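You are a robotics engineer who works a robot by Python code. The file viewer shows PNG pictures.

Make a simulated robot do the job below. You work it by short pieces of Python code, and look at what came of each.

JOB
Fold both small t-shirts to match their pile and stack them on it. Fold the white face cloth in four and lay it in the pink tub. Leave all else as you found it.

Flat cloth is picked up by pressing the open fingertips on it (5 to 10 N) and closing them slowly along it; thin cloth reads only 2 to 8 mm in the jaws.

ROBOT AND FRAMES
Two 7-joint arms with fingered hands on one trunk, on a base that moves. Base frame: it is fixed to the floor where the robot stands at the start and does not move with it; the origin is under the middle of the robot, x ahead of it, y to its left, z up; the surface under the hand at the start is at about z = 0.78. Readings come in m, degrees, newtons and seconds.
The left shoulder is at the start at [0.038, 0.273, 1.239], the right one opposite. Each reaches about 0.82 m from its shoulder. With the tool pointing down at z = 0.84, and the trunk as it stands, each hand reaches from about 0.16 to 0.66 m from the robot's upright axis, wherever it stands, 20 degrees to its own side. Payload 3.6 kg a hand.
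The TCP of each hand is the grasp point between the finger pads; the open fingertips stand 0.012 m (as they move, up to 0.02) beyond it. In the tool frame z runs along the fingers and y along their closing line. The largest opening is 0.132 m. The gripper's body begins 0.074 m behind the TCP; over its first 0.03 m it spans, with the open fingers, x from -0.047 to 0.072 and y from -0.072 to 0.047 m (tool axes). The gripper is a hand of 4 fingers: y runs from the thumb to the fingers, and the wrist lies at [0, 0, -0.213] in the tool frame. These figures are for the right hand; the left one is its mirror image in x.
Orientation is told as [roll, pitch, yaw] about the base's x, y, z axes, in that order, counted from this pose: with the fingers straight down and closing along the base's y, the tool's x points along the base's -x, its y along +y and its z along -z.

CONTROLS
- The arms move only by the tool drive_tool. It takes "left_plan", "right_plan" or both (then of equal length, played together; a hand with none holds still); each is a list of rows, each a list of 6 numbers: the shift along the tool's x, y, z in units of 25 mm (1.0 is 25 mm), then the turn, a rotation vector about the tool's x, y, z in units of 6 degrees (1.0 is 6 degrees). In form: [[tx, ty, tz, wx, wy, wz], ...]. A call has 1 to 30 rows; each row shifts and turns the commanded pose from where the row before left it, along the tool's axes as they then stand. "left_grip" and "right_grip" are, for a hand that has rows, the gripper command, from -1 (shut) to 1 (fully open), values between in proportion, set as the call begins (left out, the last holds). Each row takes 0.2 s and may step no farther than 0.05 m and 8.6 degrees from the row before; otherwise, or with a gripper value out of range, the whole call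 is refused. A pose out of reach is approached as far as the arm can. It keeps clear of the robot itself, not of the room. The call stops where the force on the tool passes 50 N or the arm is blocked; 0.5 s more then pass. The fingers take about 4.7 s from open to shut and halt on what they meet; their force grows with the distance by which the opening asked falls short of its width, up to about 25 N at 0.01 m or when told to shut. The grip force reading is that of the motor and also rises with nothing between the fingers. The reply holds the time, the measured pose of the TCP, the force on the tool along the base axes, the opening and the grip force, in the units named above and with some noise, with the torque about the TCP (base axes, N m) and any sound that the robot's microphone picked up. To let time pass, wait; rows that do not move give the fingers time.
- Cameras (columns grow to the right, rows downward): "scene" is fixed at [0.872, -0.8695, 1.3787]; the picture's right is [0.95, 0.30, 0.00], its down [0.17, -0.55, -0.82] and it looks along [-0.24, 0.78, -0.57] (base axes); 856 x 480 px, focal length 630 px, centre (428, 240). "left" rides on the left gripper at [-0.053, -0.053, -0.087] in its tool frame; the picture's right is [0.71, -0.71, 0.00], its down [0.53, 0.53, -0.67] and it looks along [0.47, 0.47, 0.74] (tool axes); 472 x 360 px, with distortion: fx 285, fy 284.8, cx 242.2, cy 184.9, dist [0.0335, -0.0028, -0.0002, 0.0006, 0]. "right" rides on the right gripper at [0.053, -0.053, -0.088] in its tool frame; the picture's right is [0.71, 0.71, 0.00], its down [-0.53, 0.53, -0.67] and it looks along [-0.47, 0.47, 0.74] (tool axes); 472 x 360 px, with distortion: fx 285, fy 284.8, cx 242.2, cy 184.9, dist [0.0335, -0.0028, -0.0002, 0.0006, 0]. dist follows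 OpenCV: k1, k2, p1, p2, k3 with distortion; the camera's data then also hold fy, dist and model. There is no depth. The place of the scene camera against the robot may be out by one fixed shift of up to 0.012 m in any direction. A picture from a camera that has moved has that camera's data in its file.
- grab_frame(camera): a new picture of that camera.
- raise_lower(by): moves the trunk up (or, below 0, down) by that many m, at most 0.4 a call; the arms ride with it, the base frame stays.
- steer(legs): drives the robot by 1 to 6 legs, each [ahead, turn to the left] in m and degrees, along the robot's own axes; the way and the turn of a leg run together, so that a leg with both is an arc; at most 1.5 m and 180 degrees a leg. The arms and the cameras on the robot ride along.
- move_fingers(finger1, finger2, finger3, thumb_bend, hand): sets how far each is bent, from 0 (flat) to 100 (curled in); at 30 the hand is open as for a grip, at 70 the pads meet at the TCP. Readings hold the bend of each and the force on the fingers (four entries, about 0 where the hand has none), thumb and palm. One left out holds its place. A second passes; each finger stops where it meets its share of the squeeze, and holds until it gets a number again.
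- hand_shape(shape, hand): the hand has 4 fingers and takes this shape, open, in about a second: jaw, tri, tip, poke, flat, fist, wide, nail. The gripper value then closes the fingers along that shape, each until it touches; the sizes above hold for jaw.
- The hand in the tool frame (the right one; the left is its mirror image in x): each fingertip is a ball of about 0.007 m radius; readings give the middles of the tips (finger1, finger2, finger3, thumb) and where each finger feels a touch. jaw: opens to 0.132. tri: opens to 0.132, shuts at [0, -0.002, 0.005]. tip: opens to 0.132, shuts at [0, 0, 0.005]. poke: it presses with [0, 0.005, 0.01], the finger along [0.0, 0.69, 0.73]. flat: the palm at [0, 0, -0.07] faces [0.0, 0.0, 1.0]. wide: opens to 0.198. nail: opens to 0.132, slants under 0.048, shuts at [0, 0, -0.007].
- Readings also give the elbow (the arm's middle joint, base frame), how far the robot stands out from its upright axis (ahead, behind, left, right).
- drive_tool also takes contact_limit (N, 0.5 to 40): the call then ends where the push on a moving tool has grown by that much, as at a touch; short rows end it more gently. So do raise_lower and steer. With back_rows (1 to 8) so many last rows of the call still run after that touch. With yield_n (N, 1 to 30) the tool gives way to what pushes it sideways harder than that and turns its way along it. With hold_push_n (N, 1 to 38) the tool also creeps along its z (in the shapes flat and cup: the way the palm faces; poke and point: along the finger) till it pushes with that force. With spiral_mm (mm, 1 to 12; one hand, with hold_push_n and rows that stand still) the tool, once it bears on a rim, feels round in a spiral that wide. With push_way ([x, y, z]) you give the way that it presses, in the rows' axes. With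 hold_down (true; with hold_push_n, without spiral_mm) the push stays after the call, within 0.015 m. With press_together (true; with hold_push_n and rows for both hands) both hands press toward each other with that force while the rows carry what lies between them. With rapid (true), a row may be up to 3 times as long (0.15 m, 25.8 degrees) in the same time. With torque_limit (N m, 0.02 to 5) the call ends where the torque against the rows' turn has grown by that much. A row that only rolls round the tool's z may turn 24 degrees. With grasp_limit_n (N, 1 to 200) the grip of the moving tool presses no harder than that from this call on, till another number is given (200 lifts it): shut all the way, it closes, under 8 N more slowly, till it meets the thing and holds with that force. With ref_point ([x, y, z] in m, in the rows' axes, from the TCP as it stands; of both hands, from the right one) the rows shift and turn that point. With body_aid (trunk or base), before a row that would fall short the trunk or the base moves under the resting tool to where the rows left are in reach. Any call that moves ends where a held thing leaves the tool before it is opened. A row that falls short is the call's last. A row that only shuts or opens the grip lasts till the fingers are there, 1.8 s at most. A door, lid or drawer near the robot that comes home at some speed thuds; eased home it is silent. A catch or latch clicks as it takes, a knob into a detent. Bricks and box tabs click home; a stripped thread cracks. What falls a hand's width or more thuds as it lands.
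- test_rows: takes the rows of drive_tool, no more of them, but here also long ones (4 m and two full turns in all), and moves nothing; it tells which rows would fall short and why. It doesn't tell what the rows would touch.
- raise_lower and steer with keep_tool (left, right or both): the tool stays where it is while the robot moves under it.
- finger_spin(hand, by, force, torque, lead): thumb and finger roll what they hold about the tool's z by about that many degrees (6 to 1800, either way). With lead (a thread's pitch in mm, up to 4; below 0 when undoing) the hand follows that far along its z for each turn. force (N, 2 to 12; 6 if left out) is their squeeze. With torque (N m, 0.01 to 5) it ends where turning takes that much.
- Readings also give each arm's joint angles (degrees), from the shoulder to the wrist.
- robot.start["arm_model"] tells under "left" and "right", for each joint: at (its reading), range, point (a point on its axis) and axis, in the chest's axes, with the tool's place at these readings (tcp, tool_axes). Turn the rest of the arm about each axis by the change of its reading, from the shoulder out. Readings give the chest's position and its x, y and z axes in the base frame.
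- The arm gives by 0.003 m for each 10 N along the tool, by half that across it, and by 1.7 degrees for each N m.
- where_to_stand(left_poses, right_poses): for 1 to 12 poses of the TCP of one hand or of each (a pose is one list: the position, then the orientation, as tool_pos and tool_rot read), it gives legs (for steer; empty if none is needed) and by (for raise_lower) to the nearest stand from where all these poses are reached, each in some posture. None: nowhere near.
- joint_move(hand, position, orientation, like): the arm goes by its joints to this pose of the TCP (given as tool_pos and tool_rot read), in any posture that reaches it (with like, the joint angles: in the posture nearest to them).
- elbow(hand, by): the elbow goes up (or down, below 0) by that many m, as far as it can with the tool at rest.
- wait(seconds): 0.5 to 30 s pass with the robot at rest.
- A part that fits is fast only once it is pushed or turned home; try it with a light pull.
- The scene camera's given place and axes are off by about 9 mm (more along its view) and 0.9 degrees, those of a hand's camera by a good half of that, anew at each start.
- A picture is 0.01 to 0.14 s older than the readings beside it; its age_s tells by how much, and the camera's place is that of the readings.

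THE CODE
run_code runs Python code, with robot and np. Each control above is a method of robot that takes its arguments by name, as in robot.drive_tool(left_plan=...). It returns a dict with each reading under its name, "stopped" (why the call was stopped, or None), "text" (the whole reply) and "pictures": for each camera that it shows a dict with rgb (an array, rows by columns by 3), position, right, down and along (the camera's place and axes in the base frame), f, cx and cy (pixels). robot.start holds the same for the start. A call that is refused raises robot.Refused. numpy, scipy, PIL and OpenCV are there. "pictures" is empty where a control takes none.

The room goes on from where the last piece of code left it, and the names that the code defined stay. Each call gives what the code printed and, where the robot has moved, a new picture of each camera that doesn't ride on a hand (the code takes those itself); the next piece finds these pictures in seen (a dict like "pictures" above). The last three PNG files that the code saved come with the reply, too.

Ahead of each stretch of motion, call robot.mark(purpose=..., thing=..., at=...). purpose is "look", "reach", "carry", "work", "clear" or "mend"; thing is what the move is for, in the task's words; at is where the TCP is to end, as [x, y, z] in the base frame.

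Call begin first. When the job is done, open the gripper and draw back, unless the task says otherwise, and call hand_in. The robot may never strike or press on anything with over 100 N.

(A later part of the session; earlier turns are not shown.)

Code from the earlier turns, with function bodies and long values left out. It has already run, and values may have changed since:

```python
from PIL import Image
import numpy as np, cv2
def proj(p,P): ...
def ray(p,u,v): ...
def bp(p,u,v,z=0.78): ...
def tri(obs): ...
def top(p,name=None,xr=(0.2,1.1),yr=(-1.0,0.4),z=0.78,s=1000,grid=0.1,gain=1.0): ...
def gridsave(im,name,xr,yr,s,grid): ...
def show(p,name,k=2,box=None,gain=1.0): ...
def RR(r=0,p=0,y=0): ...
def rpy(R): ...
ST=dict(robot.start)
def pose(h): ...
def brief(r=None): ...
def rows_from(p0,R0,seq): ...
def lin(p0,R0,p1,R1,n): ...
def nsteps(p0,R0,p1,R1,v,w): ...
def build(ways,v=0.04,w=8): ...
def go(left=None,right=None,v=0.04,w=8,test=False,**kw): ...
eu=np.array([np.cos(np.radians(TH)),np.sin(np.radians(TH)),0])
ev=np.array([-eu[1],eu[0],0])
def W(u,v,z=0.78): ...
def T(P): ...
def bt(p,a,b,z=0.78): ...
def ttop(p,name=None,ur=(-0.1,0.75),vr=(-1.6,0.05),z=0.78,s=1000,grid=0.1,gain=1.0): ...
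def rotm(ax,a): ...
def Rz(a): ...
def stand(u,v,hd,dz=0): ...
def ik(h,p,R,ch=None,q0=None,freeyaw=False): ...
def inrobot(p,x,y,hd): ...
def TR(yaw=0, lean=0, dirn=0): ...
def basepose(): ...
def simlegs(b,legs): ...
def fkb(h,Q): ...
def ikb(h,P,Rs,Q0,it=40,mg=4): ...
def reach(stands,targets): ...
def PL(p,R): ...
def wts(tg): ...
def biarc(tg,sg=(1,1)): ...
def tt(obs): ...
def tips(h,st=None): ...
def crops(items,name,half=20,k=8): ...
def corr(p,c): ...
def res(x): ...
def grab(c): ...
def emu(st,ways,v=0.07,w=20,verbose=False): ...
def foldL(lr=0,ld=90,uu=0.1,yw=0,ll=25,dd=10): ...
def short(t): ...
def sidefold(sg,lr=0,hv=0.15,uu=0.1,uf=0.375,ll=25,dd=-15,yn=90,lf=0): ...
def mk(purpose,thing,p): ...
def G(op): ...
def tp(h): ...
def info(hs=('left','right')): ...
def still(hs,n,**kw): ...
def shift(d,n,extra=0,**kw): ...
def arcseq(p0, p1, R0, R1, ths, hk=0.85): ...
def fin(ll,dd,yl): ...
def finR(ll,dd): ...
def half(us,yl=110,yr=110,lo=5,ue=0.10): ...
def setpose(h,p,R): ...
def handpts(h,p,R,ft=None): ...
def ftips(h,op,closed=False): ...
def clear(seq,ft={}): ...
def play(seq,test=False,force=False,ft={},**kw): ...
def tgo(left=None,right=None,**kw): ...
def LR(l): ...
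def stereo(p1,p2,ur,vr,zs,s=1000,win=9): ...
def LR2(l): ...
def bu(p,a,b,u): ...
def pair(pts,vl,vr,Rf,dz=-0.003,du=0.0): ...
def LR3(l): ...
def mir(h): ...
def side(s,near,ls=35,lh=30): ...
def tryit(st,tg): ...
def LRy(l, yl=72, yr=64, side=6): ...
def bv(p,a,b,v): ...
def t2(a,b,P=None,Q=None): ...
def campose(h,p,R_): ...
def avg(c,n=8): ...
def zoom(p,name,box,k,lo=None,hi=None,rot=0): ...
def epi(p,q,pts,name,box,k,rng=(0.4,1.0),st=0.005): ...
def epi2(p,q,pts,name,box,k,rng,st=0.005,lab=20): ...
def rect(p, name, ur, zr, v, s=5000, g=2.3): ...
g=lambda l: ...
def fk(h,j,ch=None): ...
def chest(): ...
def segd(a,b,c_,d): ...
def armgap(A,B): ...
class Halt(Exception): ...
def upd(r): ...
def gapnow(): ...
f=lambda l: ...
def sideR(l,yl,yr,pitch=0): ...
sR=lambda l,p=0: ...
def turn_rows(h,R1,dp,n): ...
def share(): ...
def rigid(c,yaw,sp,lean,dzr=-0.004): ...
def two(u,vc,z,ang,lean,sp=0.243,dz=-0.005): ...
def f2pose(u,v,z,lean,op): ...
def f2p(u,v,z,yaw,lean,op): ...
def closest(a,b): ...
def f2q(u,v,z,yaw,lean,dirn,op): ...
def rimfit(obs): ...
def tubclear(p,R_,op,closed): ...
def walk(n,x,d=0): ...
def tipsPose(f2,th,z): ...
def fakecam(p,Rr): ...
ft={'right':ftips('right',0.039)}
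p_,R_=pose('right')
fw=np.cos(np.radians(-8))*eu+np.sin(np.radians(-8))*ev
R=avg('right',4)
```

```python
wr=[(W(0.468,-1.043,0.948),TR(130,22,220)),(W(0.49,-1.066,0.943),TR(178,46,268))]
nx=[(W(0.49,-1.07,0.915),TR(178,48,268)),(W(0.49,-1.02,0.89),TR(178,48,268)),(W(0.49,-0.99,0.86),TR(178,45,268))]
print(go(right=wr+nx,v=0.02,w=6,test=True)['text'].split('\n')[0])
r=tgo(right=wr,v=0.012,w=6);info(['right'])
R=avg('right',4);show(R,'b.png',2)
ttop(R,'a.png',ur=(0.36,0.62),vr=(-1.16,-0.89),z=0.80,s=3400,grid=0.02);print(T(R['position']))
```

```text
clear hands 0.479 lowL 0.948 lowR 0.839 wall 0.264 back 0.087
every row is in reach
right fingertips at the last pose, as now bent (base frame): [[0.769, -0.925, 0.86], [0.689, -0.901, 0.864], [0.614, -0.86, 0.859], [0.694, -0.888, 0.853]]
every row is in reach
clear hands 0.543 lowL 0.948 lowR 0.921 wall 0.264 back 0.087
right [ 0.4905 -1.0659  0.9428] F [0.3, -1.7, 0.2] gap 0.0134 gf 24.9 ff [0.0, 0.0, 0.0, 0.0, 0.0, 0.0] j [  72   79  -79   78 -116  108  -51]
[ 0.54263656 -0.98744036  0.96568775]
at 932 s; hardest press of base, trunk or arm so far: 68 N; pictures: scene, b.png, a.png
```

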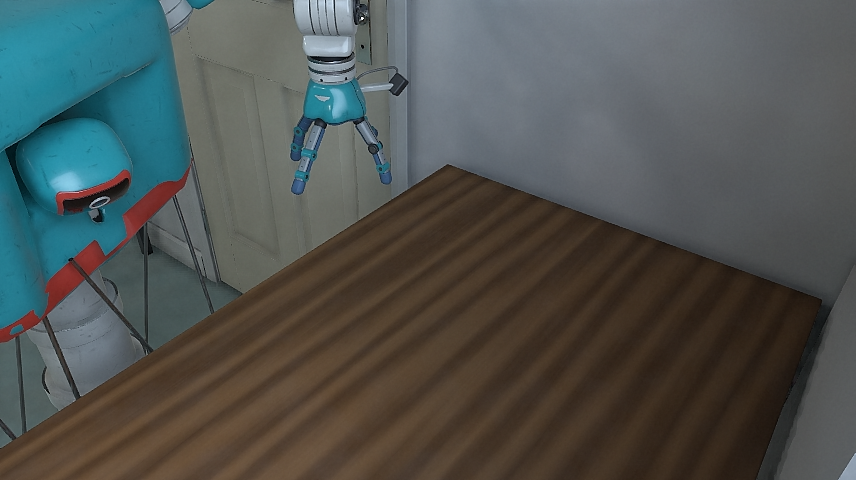

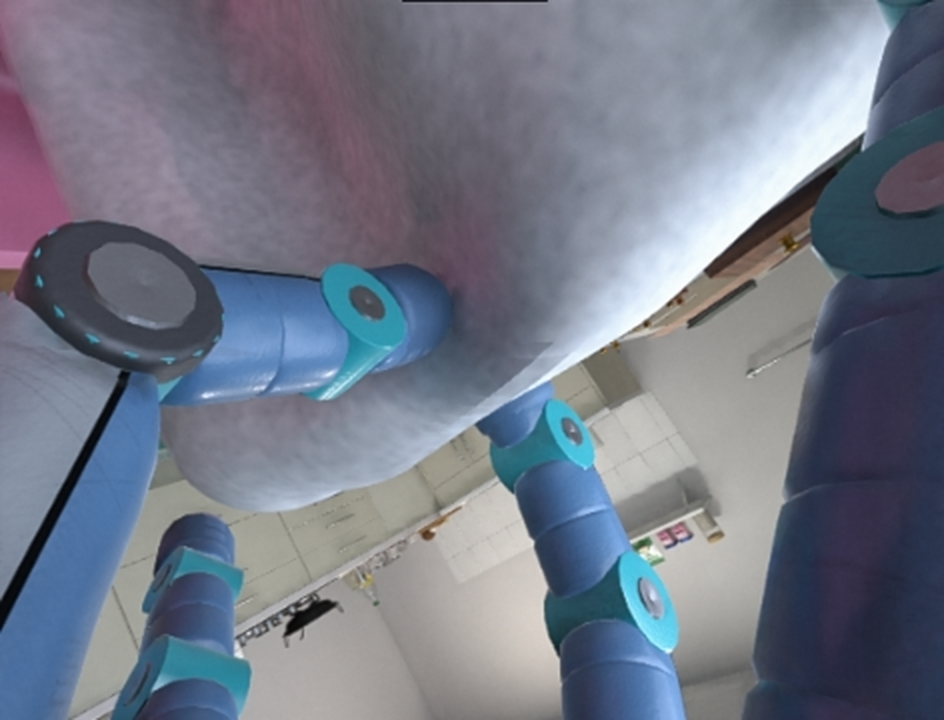

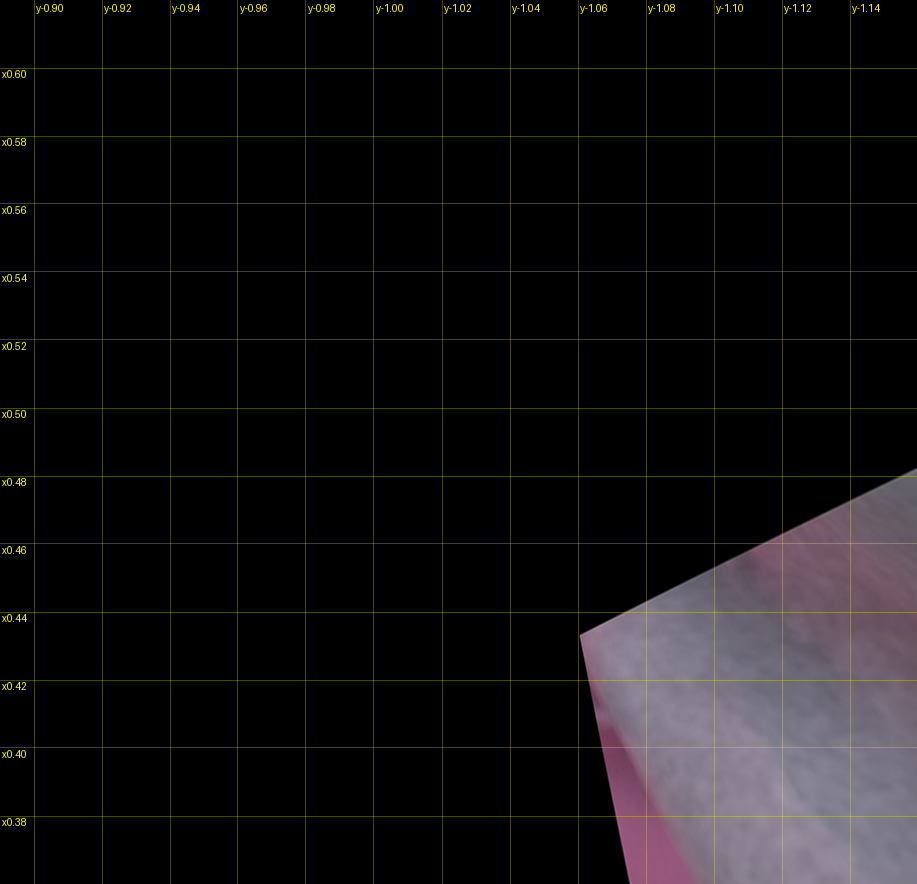

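```python
print([bu(R,a/2,b/2,u) for u in (0.425,0.44) for a,b in [(75,205),(2,25)]])
Y=lambda l:TR(178,l,268)
wr=[(W(0.49,-1.084,0.942),Y(47)),(W(0.49,-1.078,0.926),Y(48)),(W(0.49,-1.05,0.917),Y(48)),(W(0.49,-1.02,0.903),Y(47))]
w2=[(W(0.49,-1.004,0.882),Y(45)),(W(0.49,-0.992,0.857),Y(42))]
print([tubclear(*w_,0.013,True) for w_ in w2],tubclear(*w2[-1],0.035,False))
r=tgo(right=wr,v=0.009,w=4);info(['right'])
R=avg('right',4);show(R,'b.png',2)
print(T(R['position']))
```

```text
[array([ 0.425, -1.059,  0.857]), array([ 0.425, -1.063,  0.798]), array([ 0.44 , -1.05 ,  0.871]), array([ 0.44 , -1.054,  0.819])]
[(np.float64(0.0319), 31), (np.float64(0.0088), 30)] (np.float64(0.0061), 30)
clear hands 0.501 lowL 0.948 lowR 0.881 wall 0.264 back 0.110
right [ 0.4895 -1.0199  0.9027] F [0.5, -1.6, 0.5] gap 0.0134 gf 25.7 ff [0.0, 0.0, 0.0, 0.0, 0.0, 0.1] j [  71   71  -80   76 -116  109  -45]
[ 0.54156149 -0.9414666   0.92388721]
at 936 s; hardest press of base, trunk or arm so far: 68 N; pictures: scene, b.png
```

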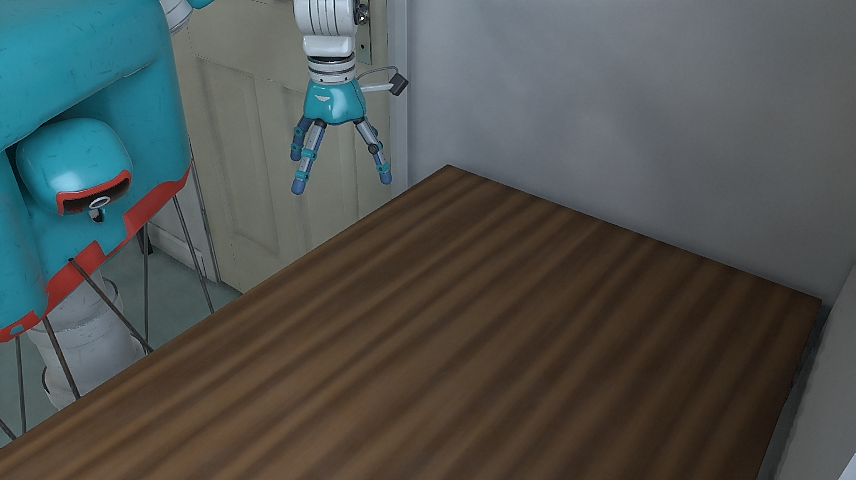

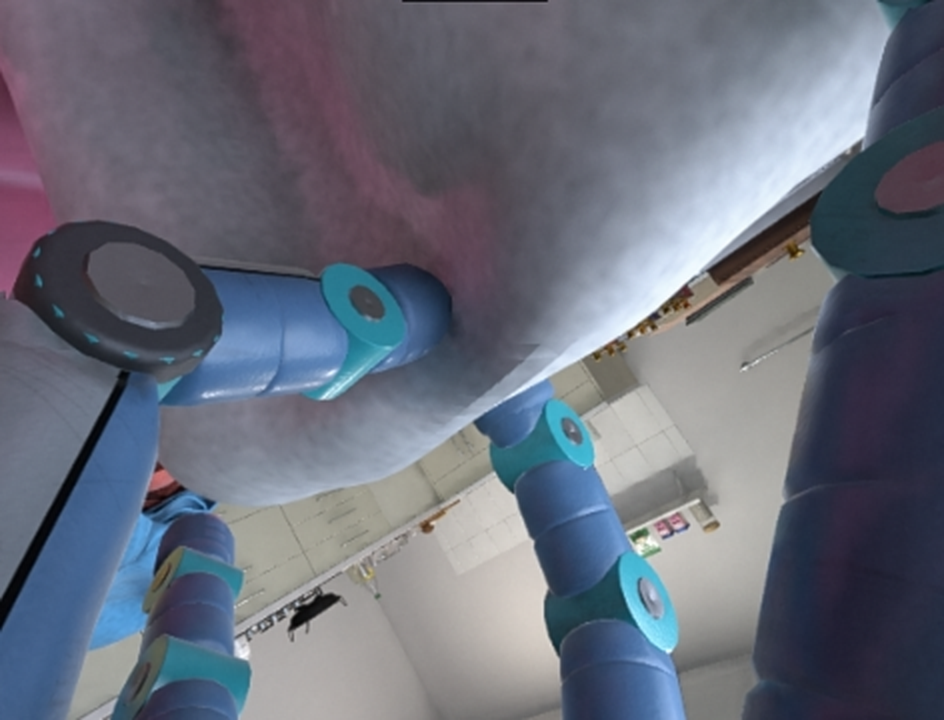

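```python
for u in (0.41,0.425,0.44,0.455): print(u,[bu(R,a/2,b/2,u) for a,b in [(55,222),(35,160),(2,70)]])
zoom(R,'a.png',(0,0,236,180),4)
L=avg('left',3);show(L,'c.png',2,gain=1.3);print(tp('left'))
```

```text
0.41 [array([ 0.41 , -1.017,  0.811]), array([ 0.41 , -1.02 ,  0.791]), array([ 0.41 , -1.024,  0.759])]
0.425 [array([ 0.425, -1.009,  0.824]), array([ 0.425, -1.011,  0.806]), array([ 0.425, -1.015,  0.777])]
0.44 [array([ 0.44 , -1.   ,  0.837]), array([ 0.44 , -1.002,  0.821]), array([ 0.44 , -1.005,  0.796])]
0.455 [array([ 0.455, -0.991,  0.85 ]), array([ 0.455, -0.993,  0.836]), array([ 0.455, -0.996,  0.815])]
[ 0.0775 -0.3617  0.9602]
at 936 s; hardest press of base, trunk or arm so far: 68 N; pictures: a.png, c.png
```

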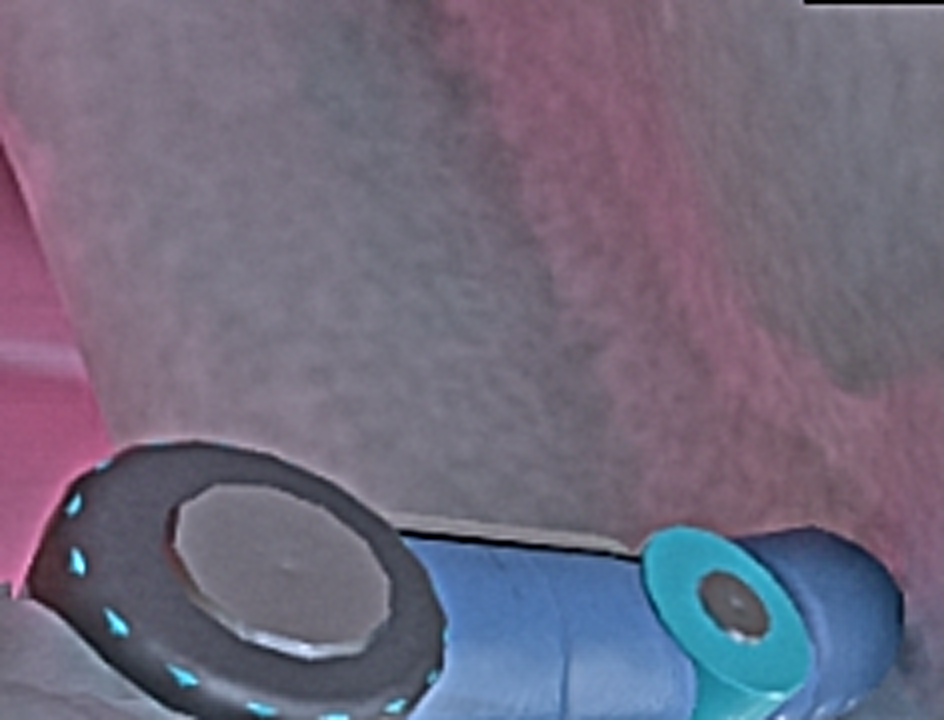

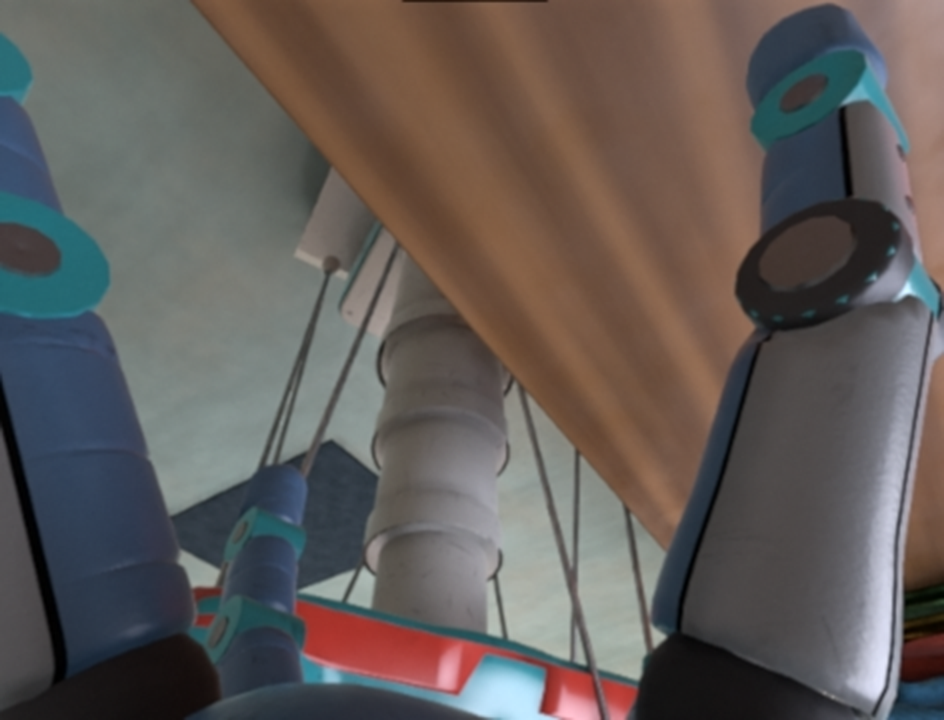

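```python
wr=[(W(0.49,-1.035,0.955),Y(44)),(W(0.49,-1.075,1.0),Y(40)),(W(0.49,-1.15,1.003),Y(36)),(W(0.49,-1.19,0.985),Y(36)),(W(0.49,-1.19,0.952),Y(38))]
w2=[(W(0.49,-1.15,0.93),Y(42)),(W(0.49,-1.09,0.905),Y(44)),(W(0.49,-1.05,0.892),Y(44))]
print([tubclear(*w_,0.013,True) for w_ in w2])
print(go(right=wr+w2,v=0.02,w=6,test=True)['text'].split('\n')[0])
r=tgo(right=wr,v=0.018,w=4);info(['right'])
R=avg('right',3);show(R,'b.png',2)
for u in (0.425,0.44): print(u,[bu(R,a/2,b/2,u) for a,b in [(75,205),(2,25)]])
```

```text
[(np.float64(0.0628), 35), (np.float64(0.0526), 26), (np.float64(0.041), 26)]
clear hands 0.503 lowL 0.948 lowR 0.873 wall 0.264 back 0.110
every row is in reach
right fingertips at the last pose, as now bent (base frame): [[0.748, -0.981, 0.891], [0.667, -0.958, 0.896], [0.593, -0.916, 0.892], [0.673, -0.944, 0.886]]
every row is in reach
clear hands 0.502 lowL 0.948 lowR 0.885 wall 0.264 back 0.110
right [ 0.4902 -1.1906  0.9513] F [0.4, -1.4, 0.1] gap 0.0134 gf 25.2 ff [0.0, 0.1, 0.1, 0.1, 0.1, 0.0] j [  66   92  -76   69 -110   93  -68]
0.425 [array([ 0.425, -1.171,  0.868]), array([ 0.425, -1.167,  0.808])]
0.44 [array([ 0.44 , -1.164,  0.883]), array([ 0.44 , -1.161,  0.831])]
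at 941 s; hardest press of base, trunk or arm so far: 68 N; pictures: scene, b.png
```

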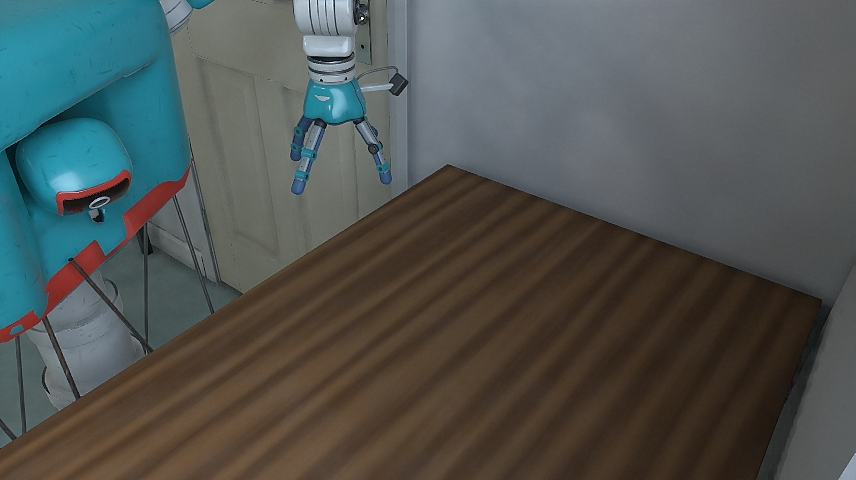

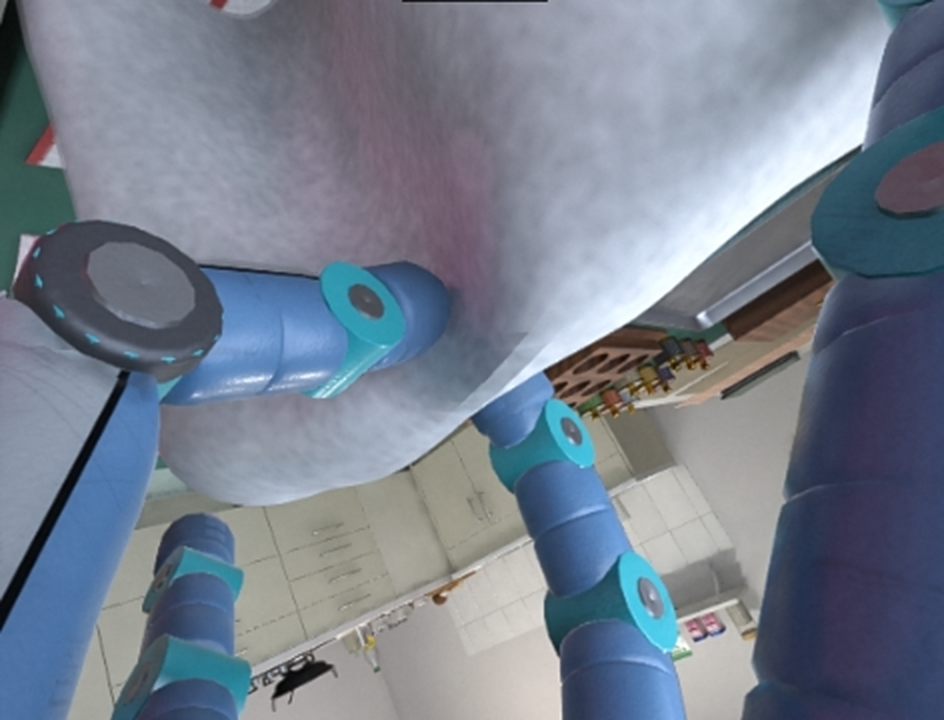

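```python
r=tgo(right=w2,v=0.01,w=4);info(['right'])
R=avg('right',3);show(R,'b.png',2)
```

```text
clear hands 0.528 lowL 0.948 lowR 0.873 wall 0.264 back 0.110
right [ 0.4902 -1.05    0.8921] F [0.5, -1.5, 0.3] gap 0.0134 gf 24.9 ff [0.0, 0.0, 0.1, 0.0, 0.0, 0.0] j [  70   75  -81   76 -114  103  -47]
at 946 s; hardest press of base, trunk or arm so far: 68 N; pictures: scene, b.png
```

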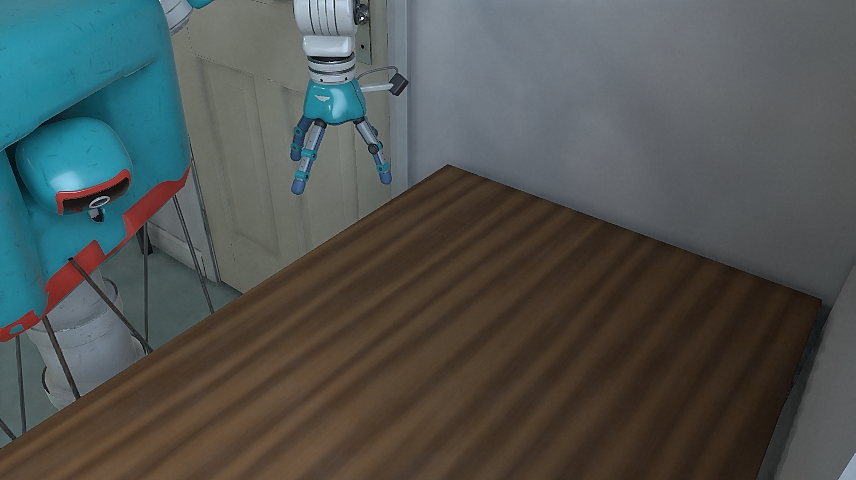

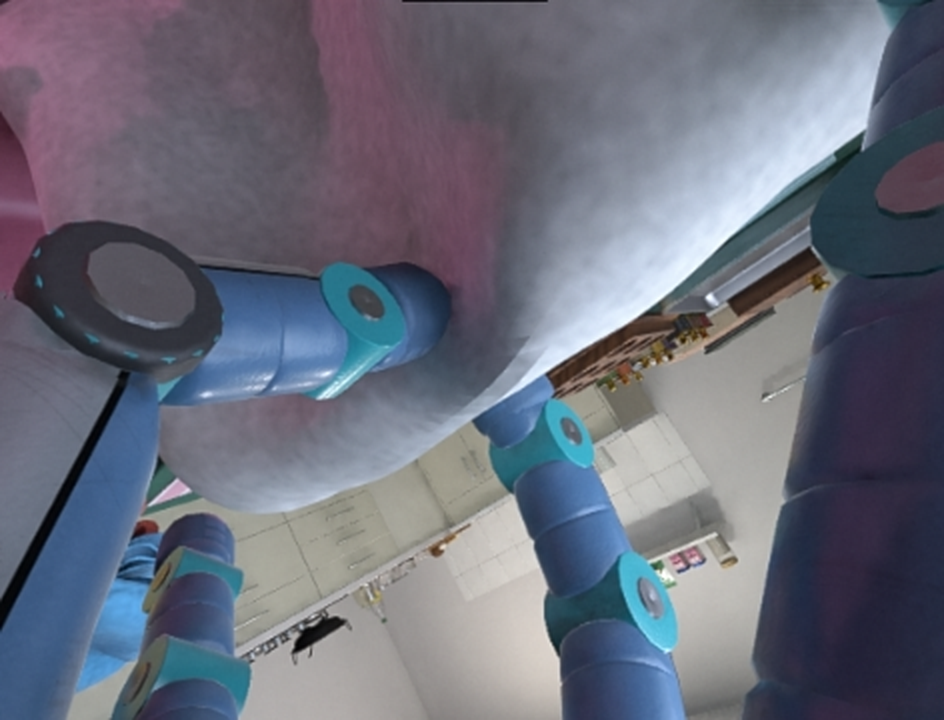

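```python
print(T(R['position']))
for u in (0.41,0.425,0.44,0.455): print(u,[bu(R,a/2,b/2,u) for a,b in [(50,230),(25,150),(2,108)]])
print('floor line',bt(R,20/2,208/2,0.786),'corner ray',bt(R,2,2,0.786),bt(R,150,2,0.786))
im=np.clip(R['rgb'],0,255).astype(np.uint8);im=cv2.resize(im,None,fx=2,fy=2)
for z,hw,col in [(0.847,0.107,(255,255,0)),(0.785,0.10,(0,255,0))]:
    P=np.array([W(0.498+a*hw,-1.026+b*hw,z) for a,b in [(-1,t) for t in np.linspace(1,-1,30)]+[(t,-1) for t in np.linspace(-1,1,30)]])
    for q in proj(R,P):
        if np.isfinite(q).all(): cv2.circle(im,(int(q[0]*2),int(q[1]*2)),2,col,-1)
Image.fromarray(im).save('a.png')
```

```text
[ 0.54213192 -0.97254825  0.91708116]
0.41 [array([ 0.41 , -1.04 ,  0.803]), array([ 0.41 , -1.043,  0.776]), array([ 0.41 , -1.042,  0.762])]
0.425 [array([ 0.425, -1.033,  0.816]), array([ 0.425, -1.035,  0.792]), array([ 0.425, -1.034,  0.78 ])]
0.44 [array([ 0.44 , -1.025,  0.829]), array([ 0.44 , -1.027,  0.808]), array([ 0.44 , -1.026,  0.797])]
0.455 [array([ 0.455, -1.017,  0.842]), array([ 0.455, -1.019,  0.824]), array([ 0.455, -1.018,  0.815])]
floor line [ 0.398  -1.0417  0.786 ] corner ray [ 0.4556 -1.0264  0.786 ] [ 0.4836 -1.0801  0.786 ]
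at 946 s; hardest press of base, trunk or arm so far: 68 N; pictures: a.png
```

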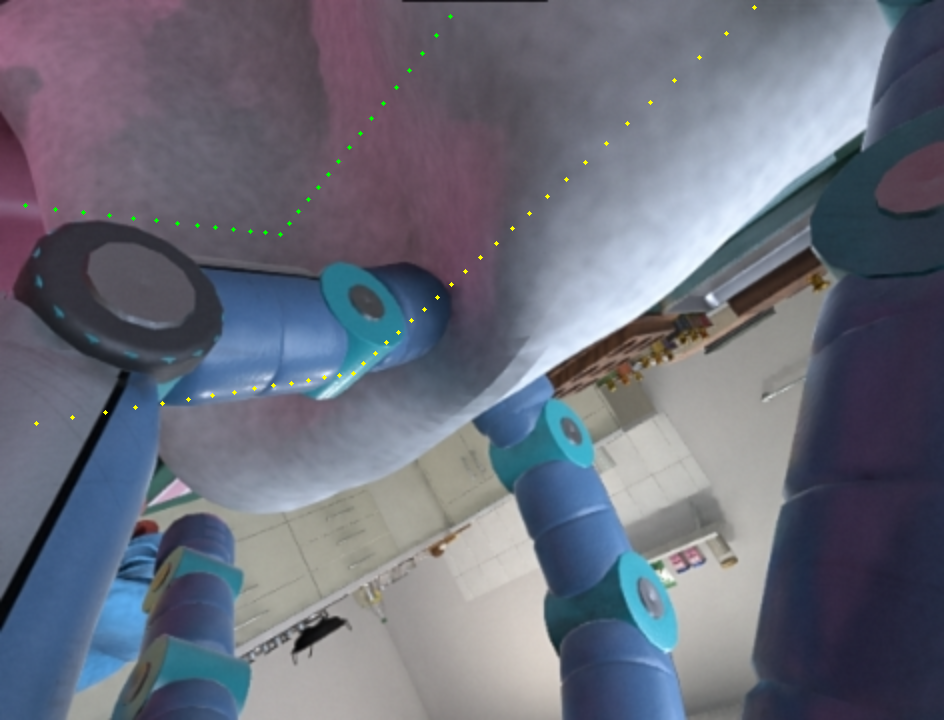

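```python
print(T(ST['right_elbow']),fk('right',ST['right_joint angles']).round(2))
best=None
for p in [W(0.25,-0.66,1.0),W(0.23,-0.63,1.0),W(0.21,-0.60,1.0)]:
    wl=[(W(0.16,-0.50,0.98),TR(135,6,-55)),(p,TR(172,14,-55))]
    t=go(left=wl,v=0.04,w=8,test=True,ft={'left':ftips('left',0.132)})['text']
    if 'every row' in t: print(T(p));break
```

```text
[ 0.26394213 -1.05656266  1.1309    ] [[-0.06 -0.86  1.11]
 [-0.02 -0.91  1.13]
 [ 0.06 -0.96  1.13]
 [ 0.26 -1.06  1.14]
 [ 0.35 -1.02  1.12]
 [ 0.49 -0.9   1.07]
 [ 0.49 -0.94  1.03]
 [ 0.49 -1.05  0.91]]
clear hands 0.204 lowL 0.949 lowR 0.873 wall 0.273 back 0.110
every row is in reach
left fingertips at the last pose, as now bent (base frame): [[0.5, -0.455, 0.991], [0.547, -0.563, 1.009], [0.665, -0.54, 1.026], [0.618, -0.437, 0.983]]
[ 0.25 -0.66  1.  ]
at 946 s; hardest press of base, trunk or arm so far: 68 N; pictures: scene
```

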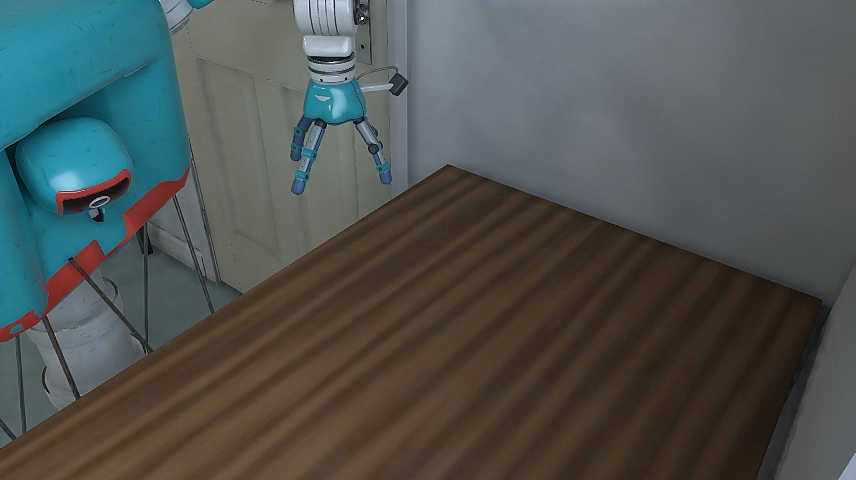

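```python
for p,Rr in [(W(0.25,-0.76,1.02),TR(182,30,-55)),(W(0.25,-0.73,1.02),TR(180,25,-55)),(W(0.25,-0.70,1.01),TR(176,20,-55)),(W(0.25,-0.66,1.0),TR(172,14,-55))]:
    wl=[(W(0.17,-0.53,0.99),TR(138,10,-55)),(p,Rr)]
    t=go(left=wl,v=0.04,w=8,test=True,ft={'left':ftips('left',0.132)})['text']
    if 'every row' in t: print(T(p));break
mk('look','white face cloth',p)
r=go(left=wl,v=0.04,w=8,ft={'left':ftips('left',0.132)});print(gapnow())
L=avg('left',10);show(L,'c.png',2,gain=1.2)
q=proj(L,W(0.497,-1.03,0.85));zoom(L,'a.png',(int(q[0])-75,int(q[1])-65,int(q[0])+75,int(q[1])+65),6.5)
```

```text
clear hands 0.145 lowL 0.950 lowR 0.873 wall 0.275 back 0.110
left hand would fall short: row 12 (row 12: the arm would meet the robot's body; short by 0.035 m and 7.0 degrees; the last pose is in reach with the trunk moved by -0.2 m; with body_aid the robot looks for a place from which the rows are in reach)
left fingertips at the last pose, as now bent (base frame): [[0.46, -0.567, 1.0], [0.523, -0.656, 1.046], [0.635, -0.611, 1.055], [0.573, -0.534, 0.985]]
clear hands 0.162 lowL 0.950 lowR 0.873 wall 0.275 back 0.110
left hand would fall short: row 11 (row 11: the arm would meet the robot's body; short by 0.012 m and 2.0 degrees; the last pose is in reach with the trunk moved by -0.15 m; with body_aid the robot looks for a place from which the rows are in reach)
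left fingertips at the last pose, as now bent (base frame): [[0.471, -0.534, 1.003], [0.531, -0.63, 1.041], [0.645, -0.589, 1.053], [0.585, -0.504, 0.991]]
clear hands 0.178 lowL 0.950 lowR 0.873 wall 0.275 back 0.110
every row is in reach
left fingertips at the last pose, as now bent (base frame): [[0.484, -0.499, 0.996], [0.537, -0.601, 1.025], [0.654, -0.569, 1.04], [0.6, -0.475, 0.986]]
[ 0.25 -0.7   1.01]
0.317
at 950 s; hardest press of base, trunk or arm so far: 68 N; pictures: scene, c.png, a.png
```

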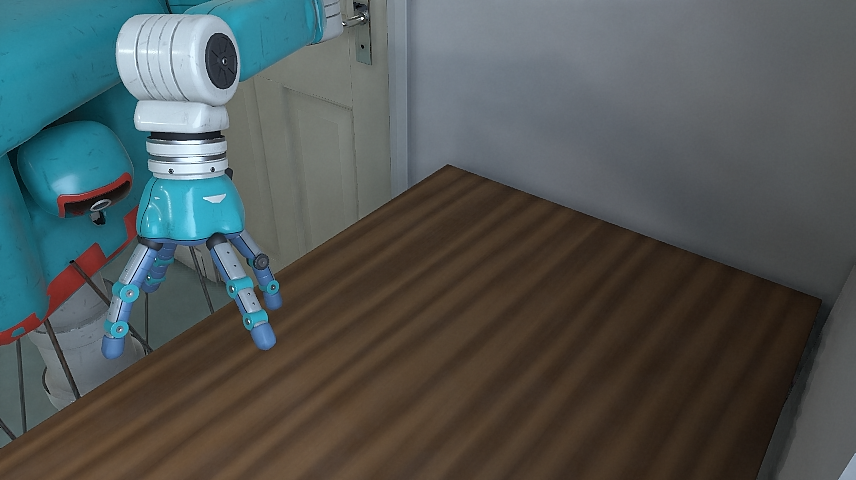

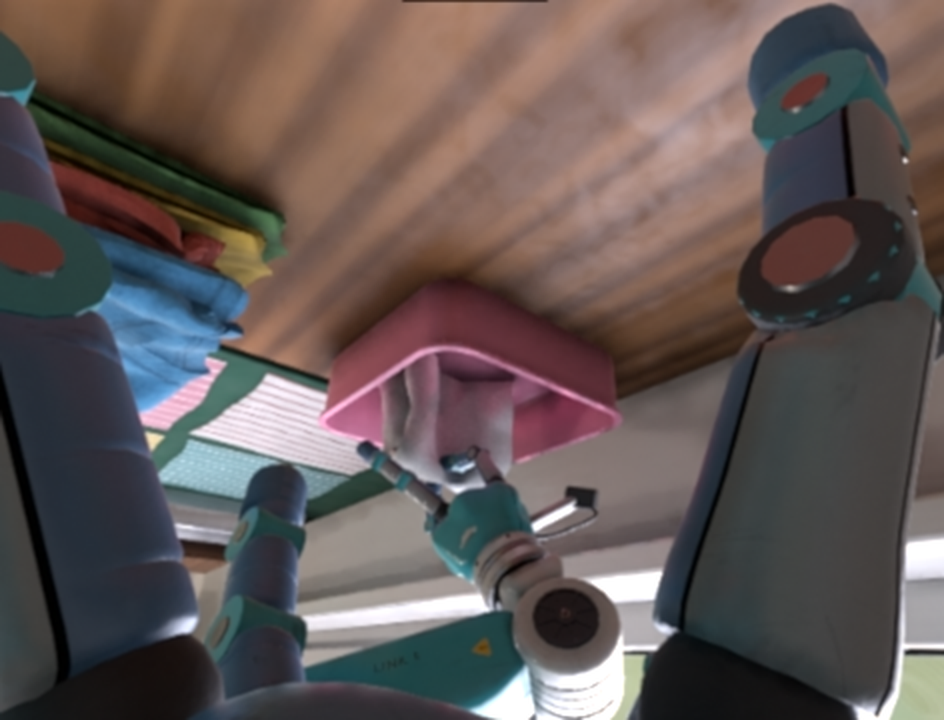

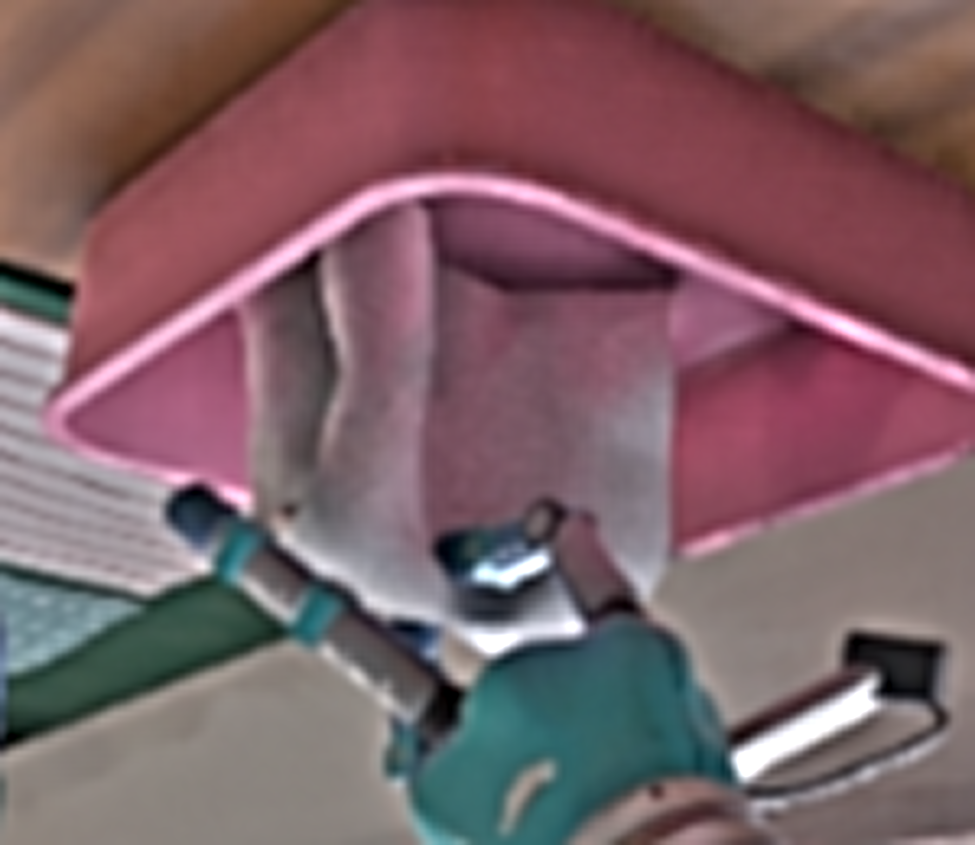

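```python
def rimpts(cu,cv,z,a=0.113,b=0.113,rr=0.038):
    P=[]
    for k,(su,sv) in enumerate([(1,1),(-1,1),(-1,-1),(1,-1)]):
        for t in np.linspace(0,np.pi/2,5)+k*np.pi/2: P.append((cu+su*(a-rr)+rr*np.cos(t),cv+sv*(b-rr)+rr*np.sin(t)))
    return np.array([W(u,v,z) for u,v in P+[P[0]]])
im=cv2.resize(np.clip(L['rgb']*1.2,0,255).astype(np.uint8),None,fx=5,fy=5,interpolation=cv2.INTER_CUBIC)
for z,col in [(0.847,(255,255,0)),(0.78,(0,255,0))]:
    cv2.polylines(im,[((proj(L,rimpts(0.497,-1.026,z))+0.5)*5).astype(np.int32)],False,col,1)
q=(proj(L,pose('right')[0])+0.5)*5;cv2.circle(im,(int(q[0]),int(q[1])),5,(255,0,0),2)
Image.fromarray(im[600:1400,700:1650][::-1,::-1]).save('a.png')
x0,y0=int(proj(L,W(0.497,-1.03,0.85))[0])-75,int(proj(L,W(0.497,-1.03,0.85))[1])-65
for nm,(a,b) in dict(far=(675,290),mid=(505,290),mid2=(435,262),nearlead=(420,205),trail=(245,305)).items(): print(nm,bt(L,x0+a/6.5,y0+b/6.5,0.786),bt(L,x0+a/6.5,y0+b/6.5,0.80))
```

```text
far [ 0.5605 -1.0181  0.786 ] [ 0.5419 -0.9982  0.8   ]
mid [ 0.5202 -1.0577  0.786 ] [ 0.5037 -1.0358  0.8   ]
mid2 [ 0.4915 -1.0582  0.786 ] [ 0.4764 -1.0363  0.8   ]
nearlead [ 0.4658 -1.0314  0.786 ] [ 0.452  -1.0109  0.8   ]
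trail [ 0.4637 -1.1291  0.786 ] [ 0.45   -1.1037  0.8   ]
at 950 s; hardest press of base, trunk or arm so far: 68 N; pictures: a.png
```

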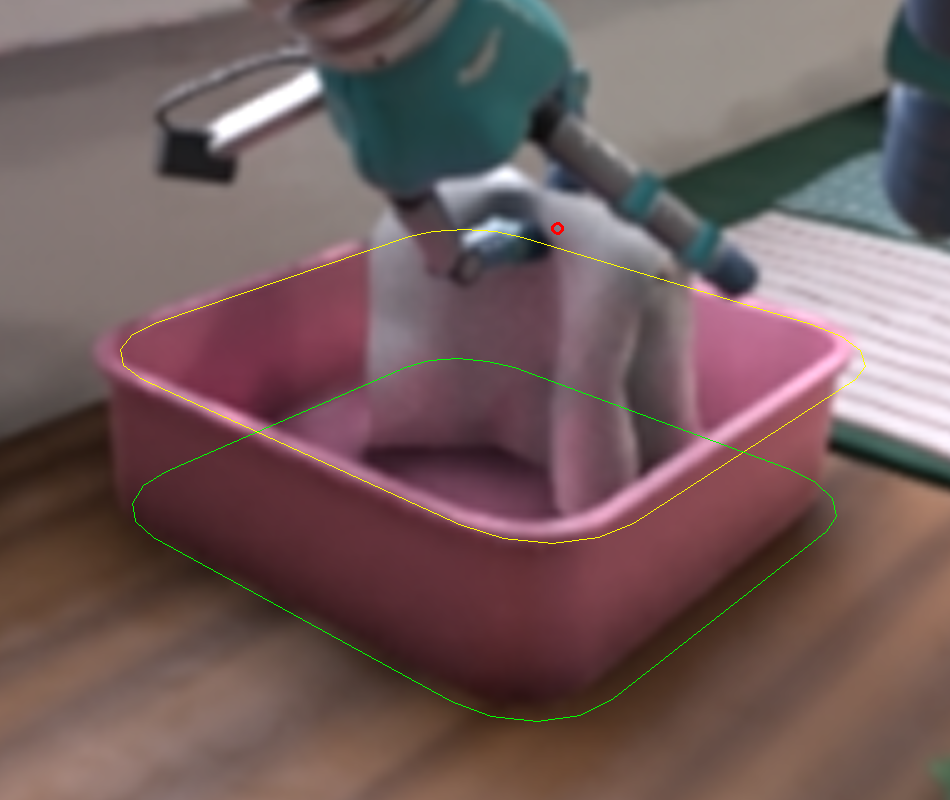

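```python
def lview(name):
    L=avg('left',10);im=cv2.resize(np.clip(L['rgb']*1.3,0,255).astype(np.uint8),None,fx=6,fy=6,interpolation=cv2.INTER_CUBIC)
    I=Image.fromarray(im[780:1620,880:1940][::-1,::-1]);
    from PIL import ImageFilter
    I.filter(ImageFilter.UnsharpMask(8,120,0)).save(name);return L
mk('mend','white face cloth',W(0.49,-0.99,0.857))
r=tgo(right=[(W(0.49,-1.035,0.888),Y(46)),(W(0.49,-1.012,0.882),Y(48))],v=0.008,w=4);info(['right'])
L=lview('a.png');R=avg('right',3);show(R,'b.png',2)
```

```text
clear hands 0.142 lowL 0.979 lowR 0.859 wall 0.573 back 0.110
right [ 0.4902 -1.0126  0.8811] F [0.6, -1.7, 0.4] gap 0.0138 gf 24.9 ff [0.1, 0.1, 0.0, 0.0, 0.1, 0.0] j [  71   69  -82   74 -116  107  -43]
at 952 s; hardest press of base, trunk or arm so far: 68 N; pictures: scene, a.png, b.png
```

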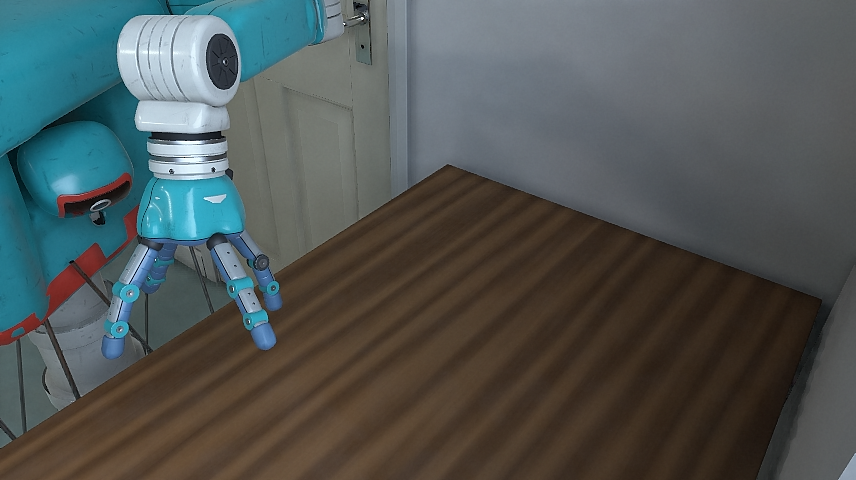

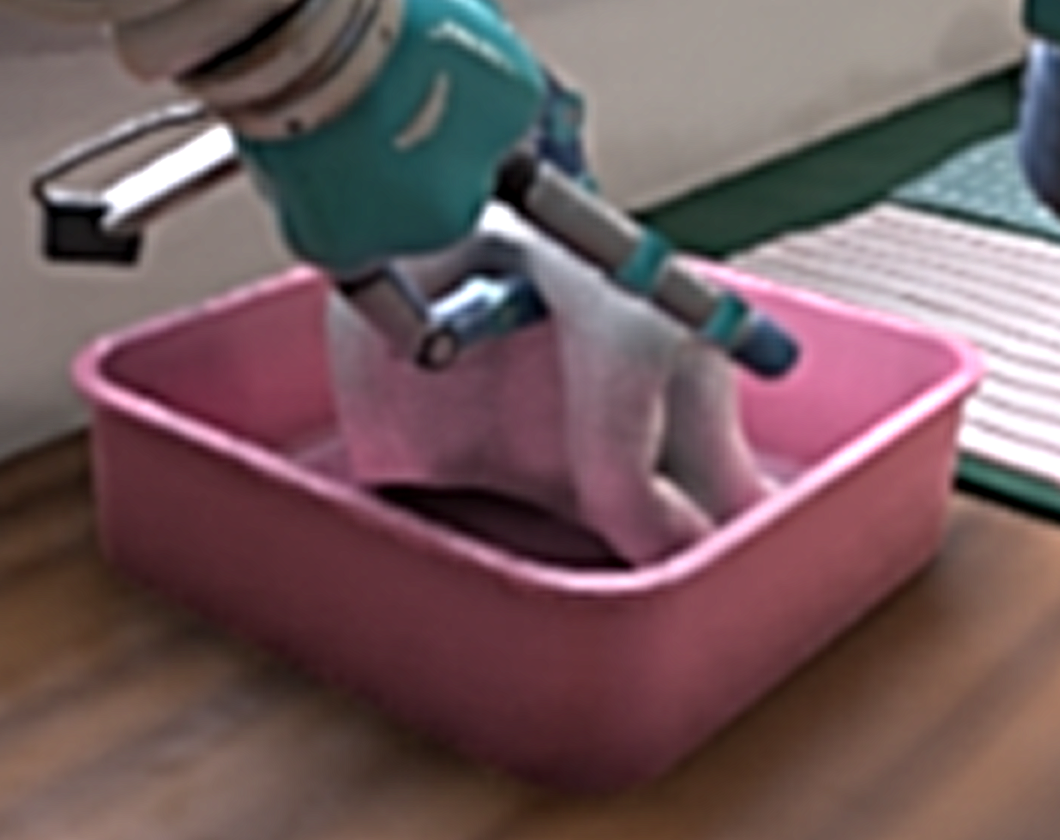

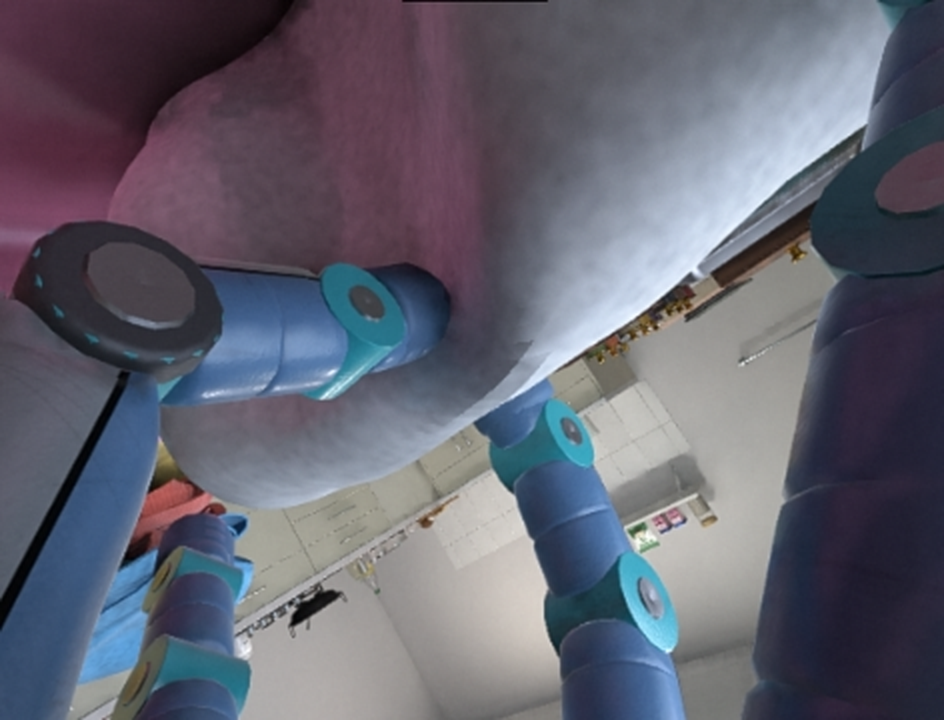

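```python
w2=[(W(0.49,-0.997,0.872),Y(46)),(W(0.49,-0.992,0.856),Y(42))]
print([tubclear(*w_,0.013,True) for w_ in w2],tubclear(*w2[-1],0.035,False))
r=tgo(right=w2,v=0.007,w=4);info(['right'])
L=lview('a.png');R=avg('right',3);show(R,'b.png',2)
```

```text
[(np.float64(0.0198), 30), (np.float64(0.0082), 30)] (np.float64(0.0055), 30)
clear hands 0.135 lowL 0.978 lowR 0.838 wall 0.572 back 0.110
right [ 0.4894 -0.9918  0.8571] F [0.3, -1.6, 0.4] gap 0.0138 gf 25.0 ff [0.0, 0.0, 0.1, 0.0, 0.1, 0.0] j [  69   68  -80   74 -113  103  -41]
at 953 s; hardest press of base, trunk or arm so far: 68 N; pictures: scene, a.png, b.png
```

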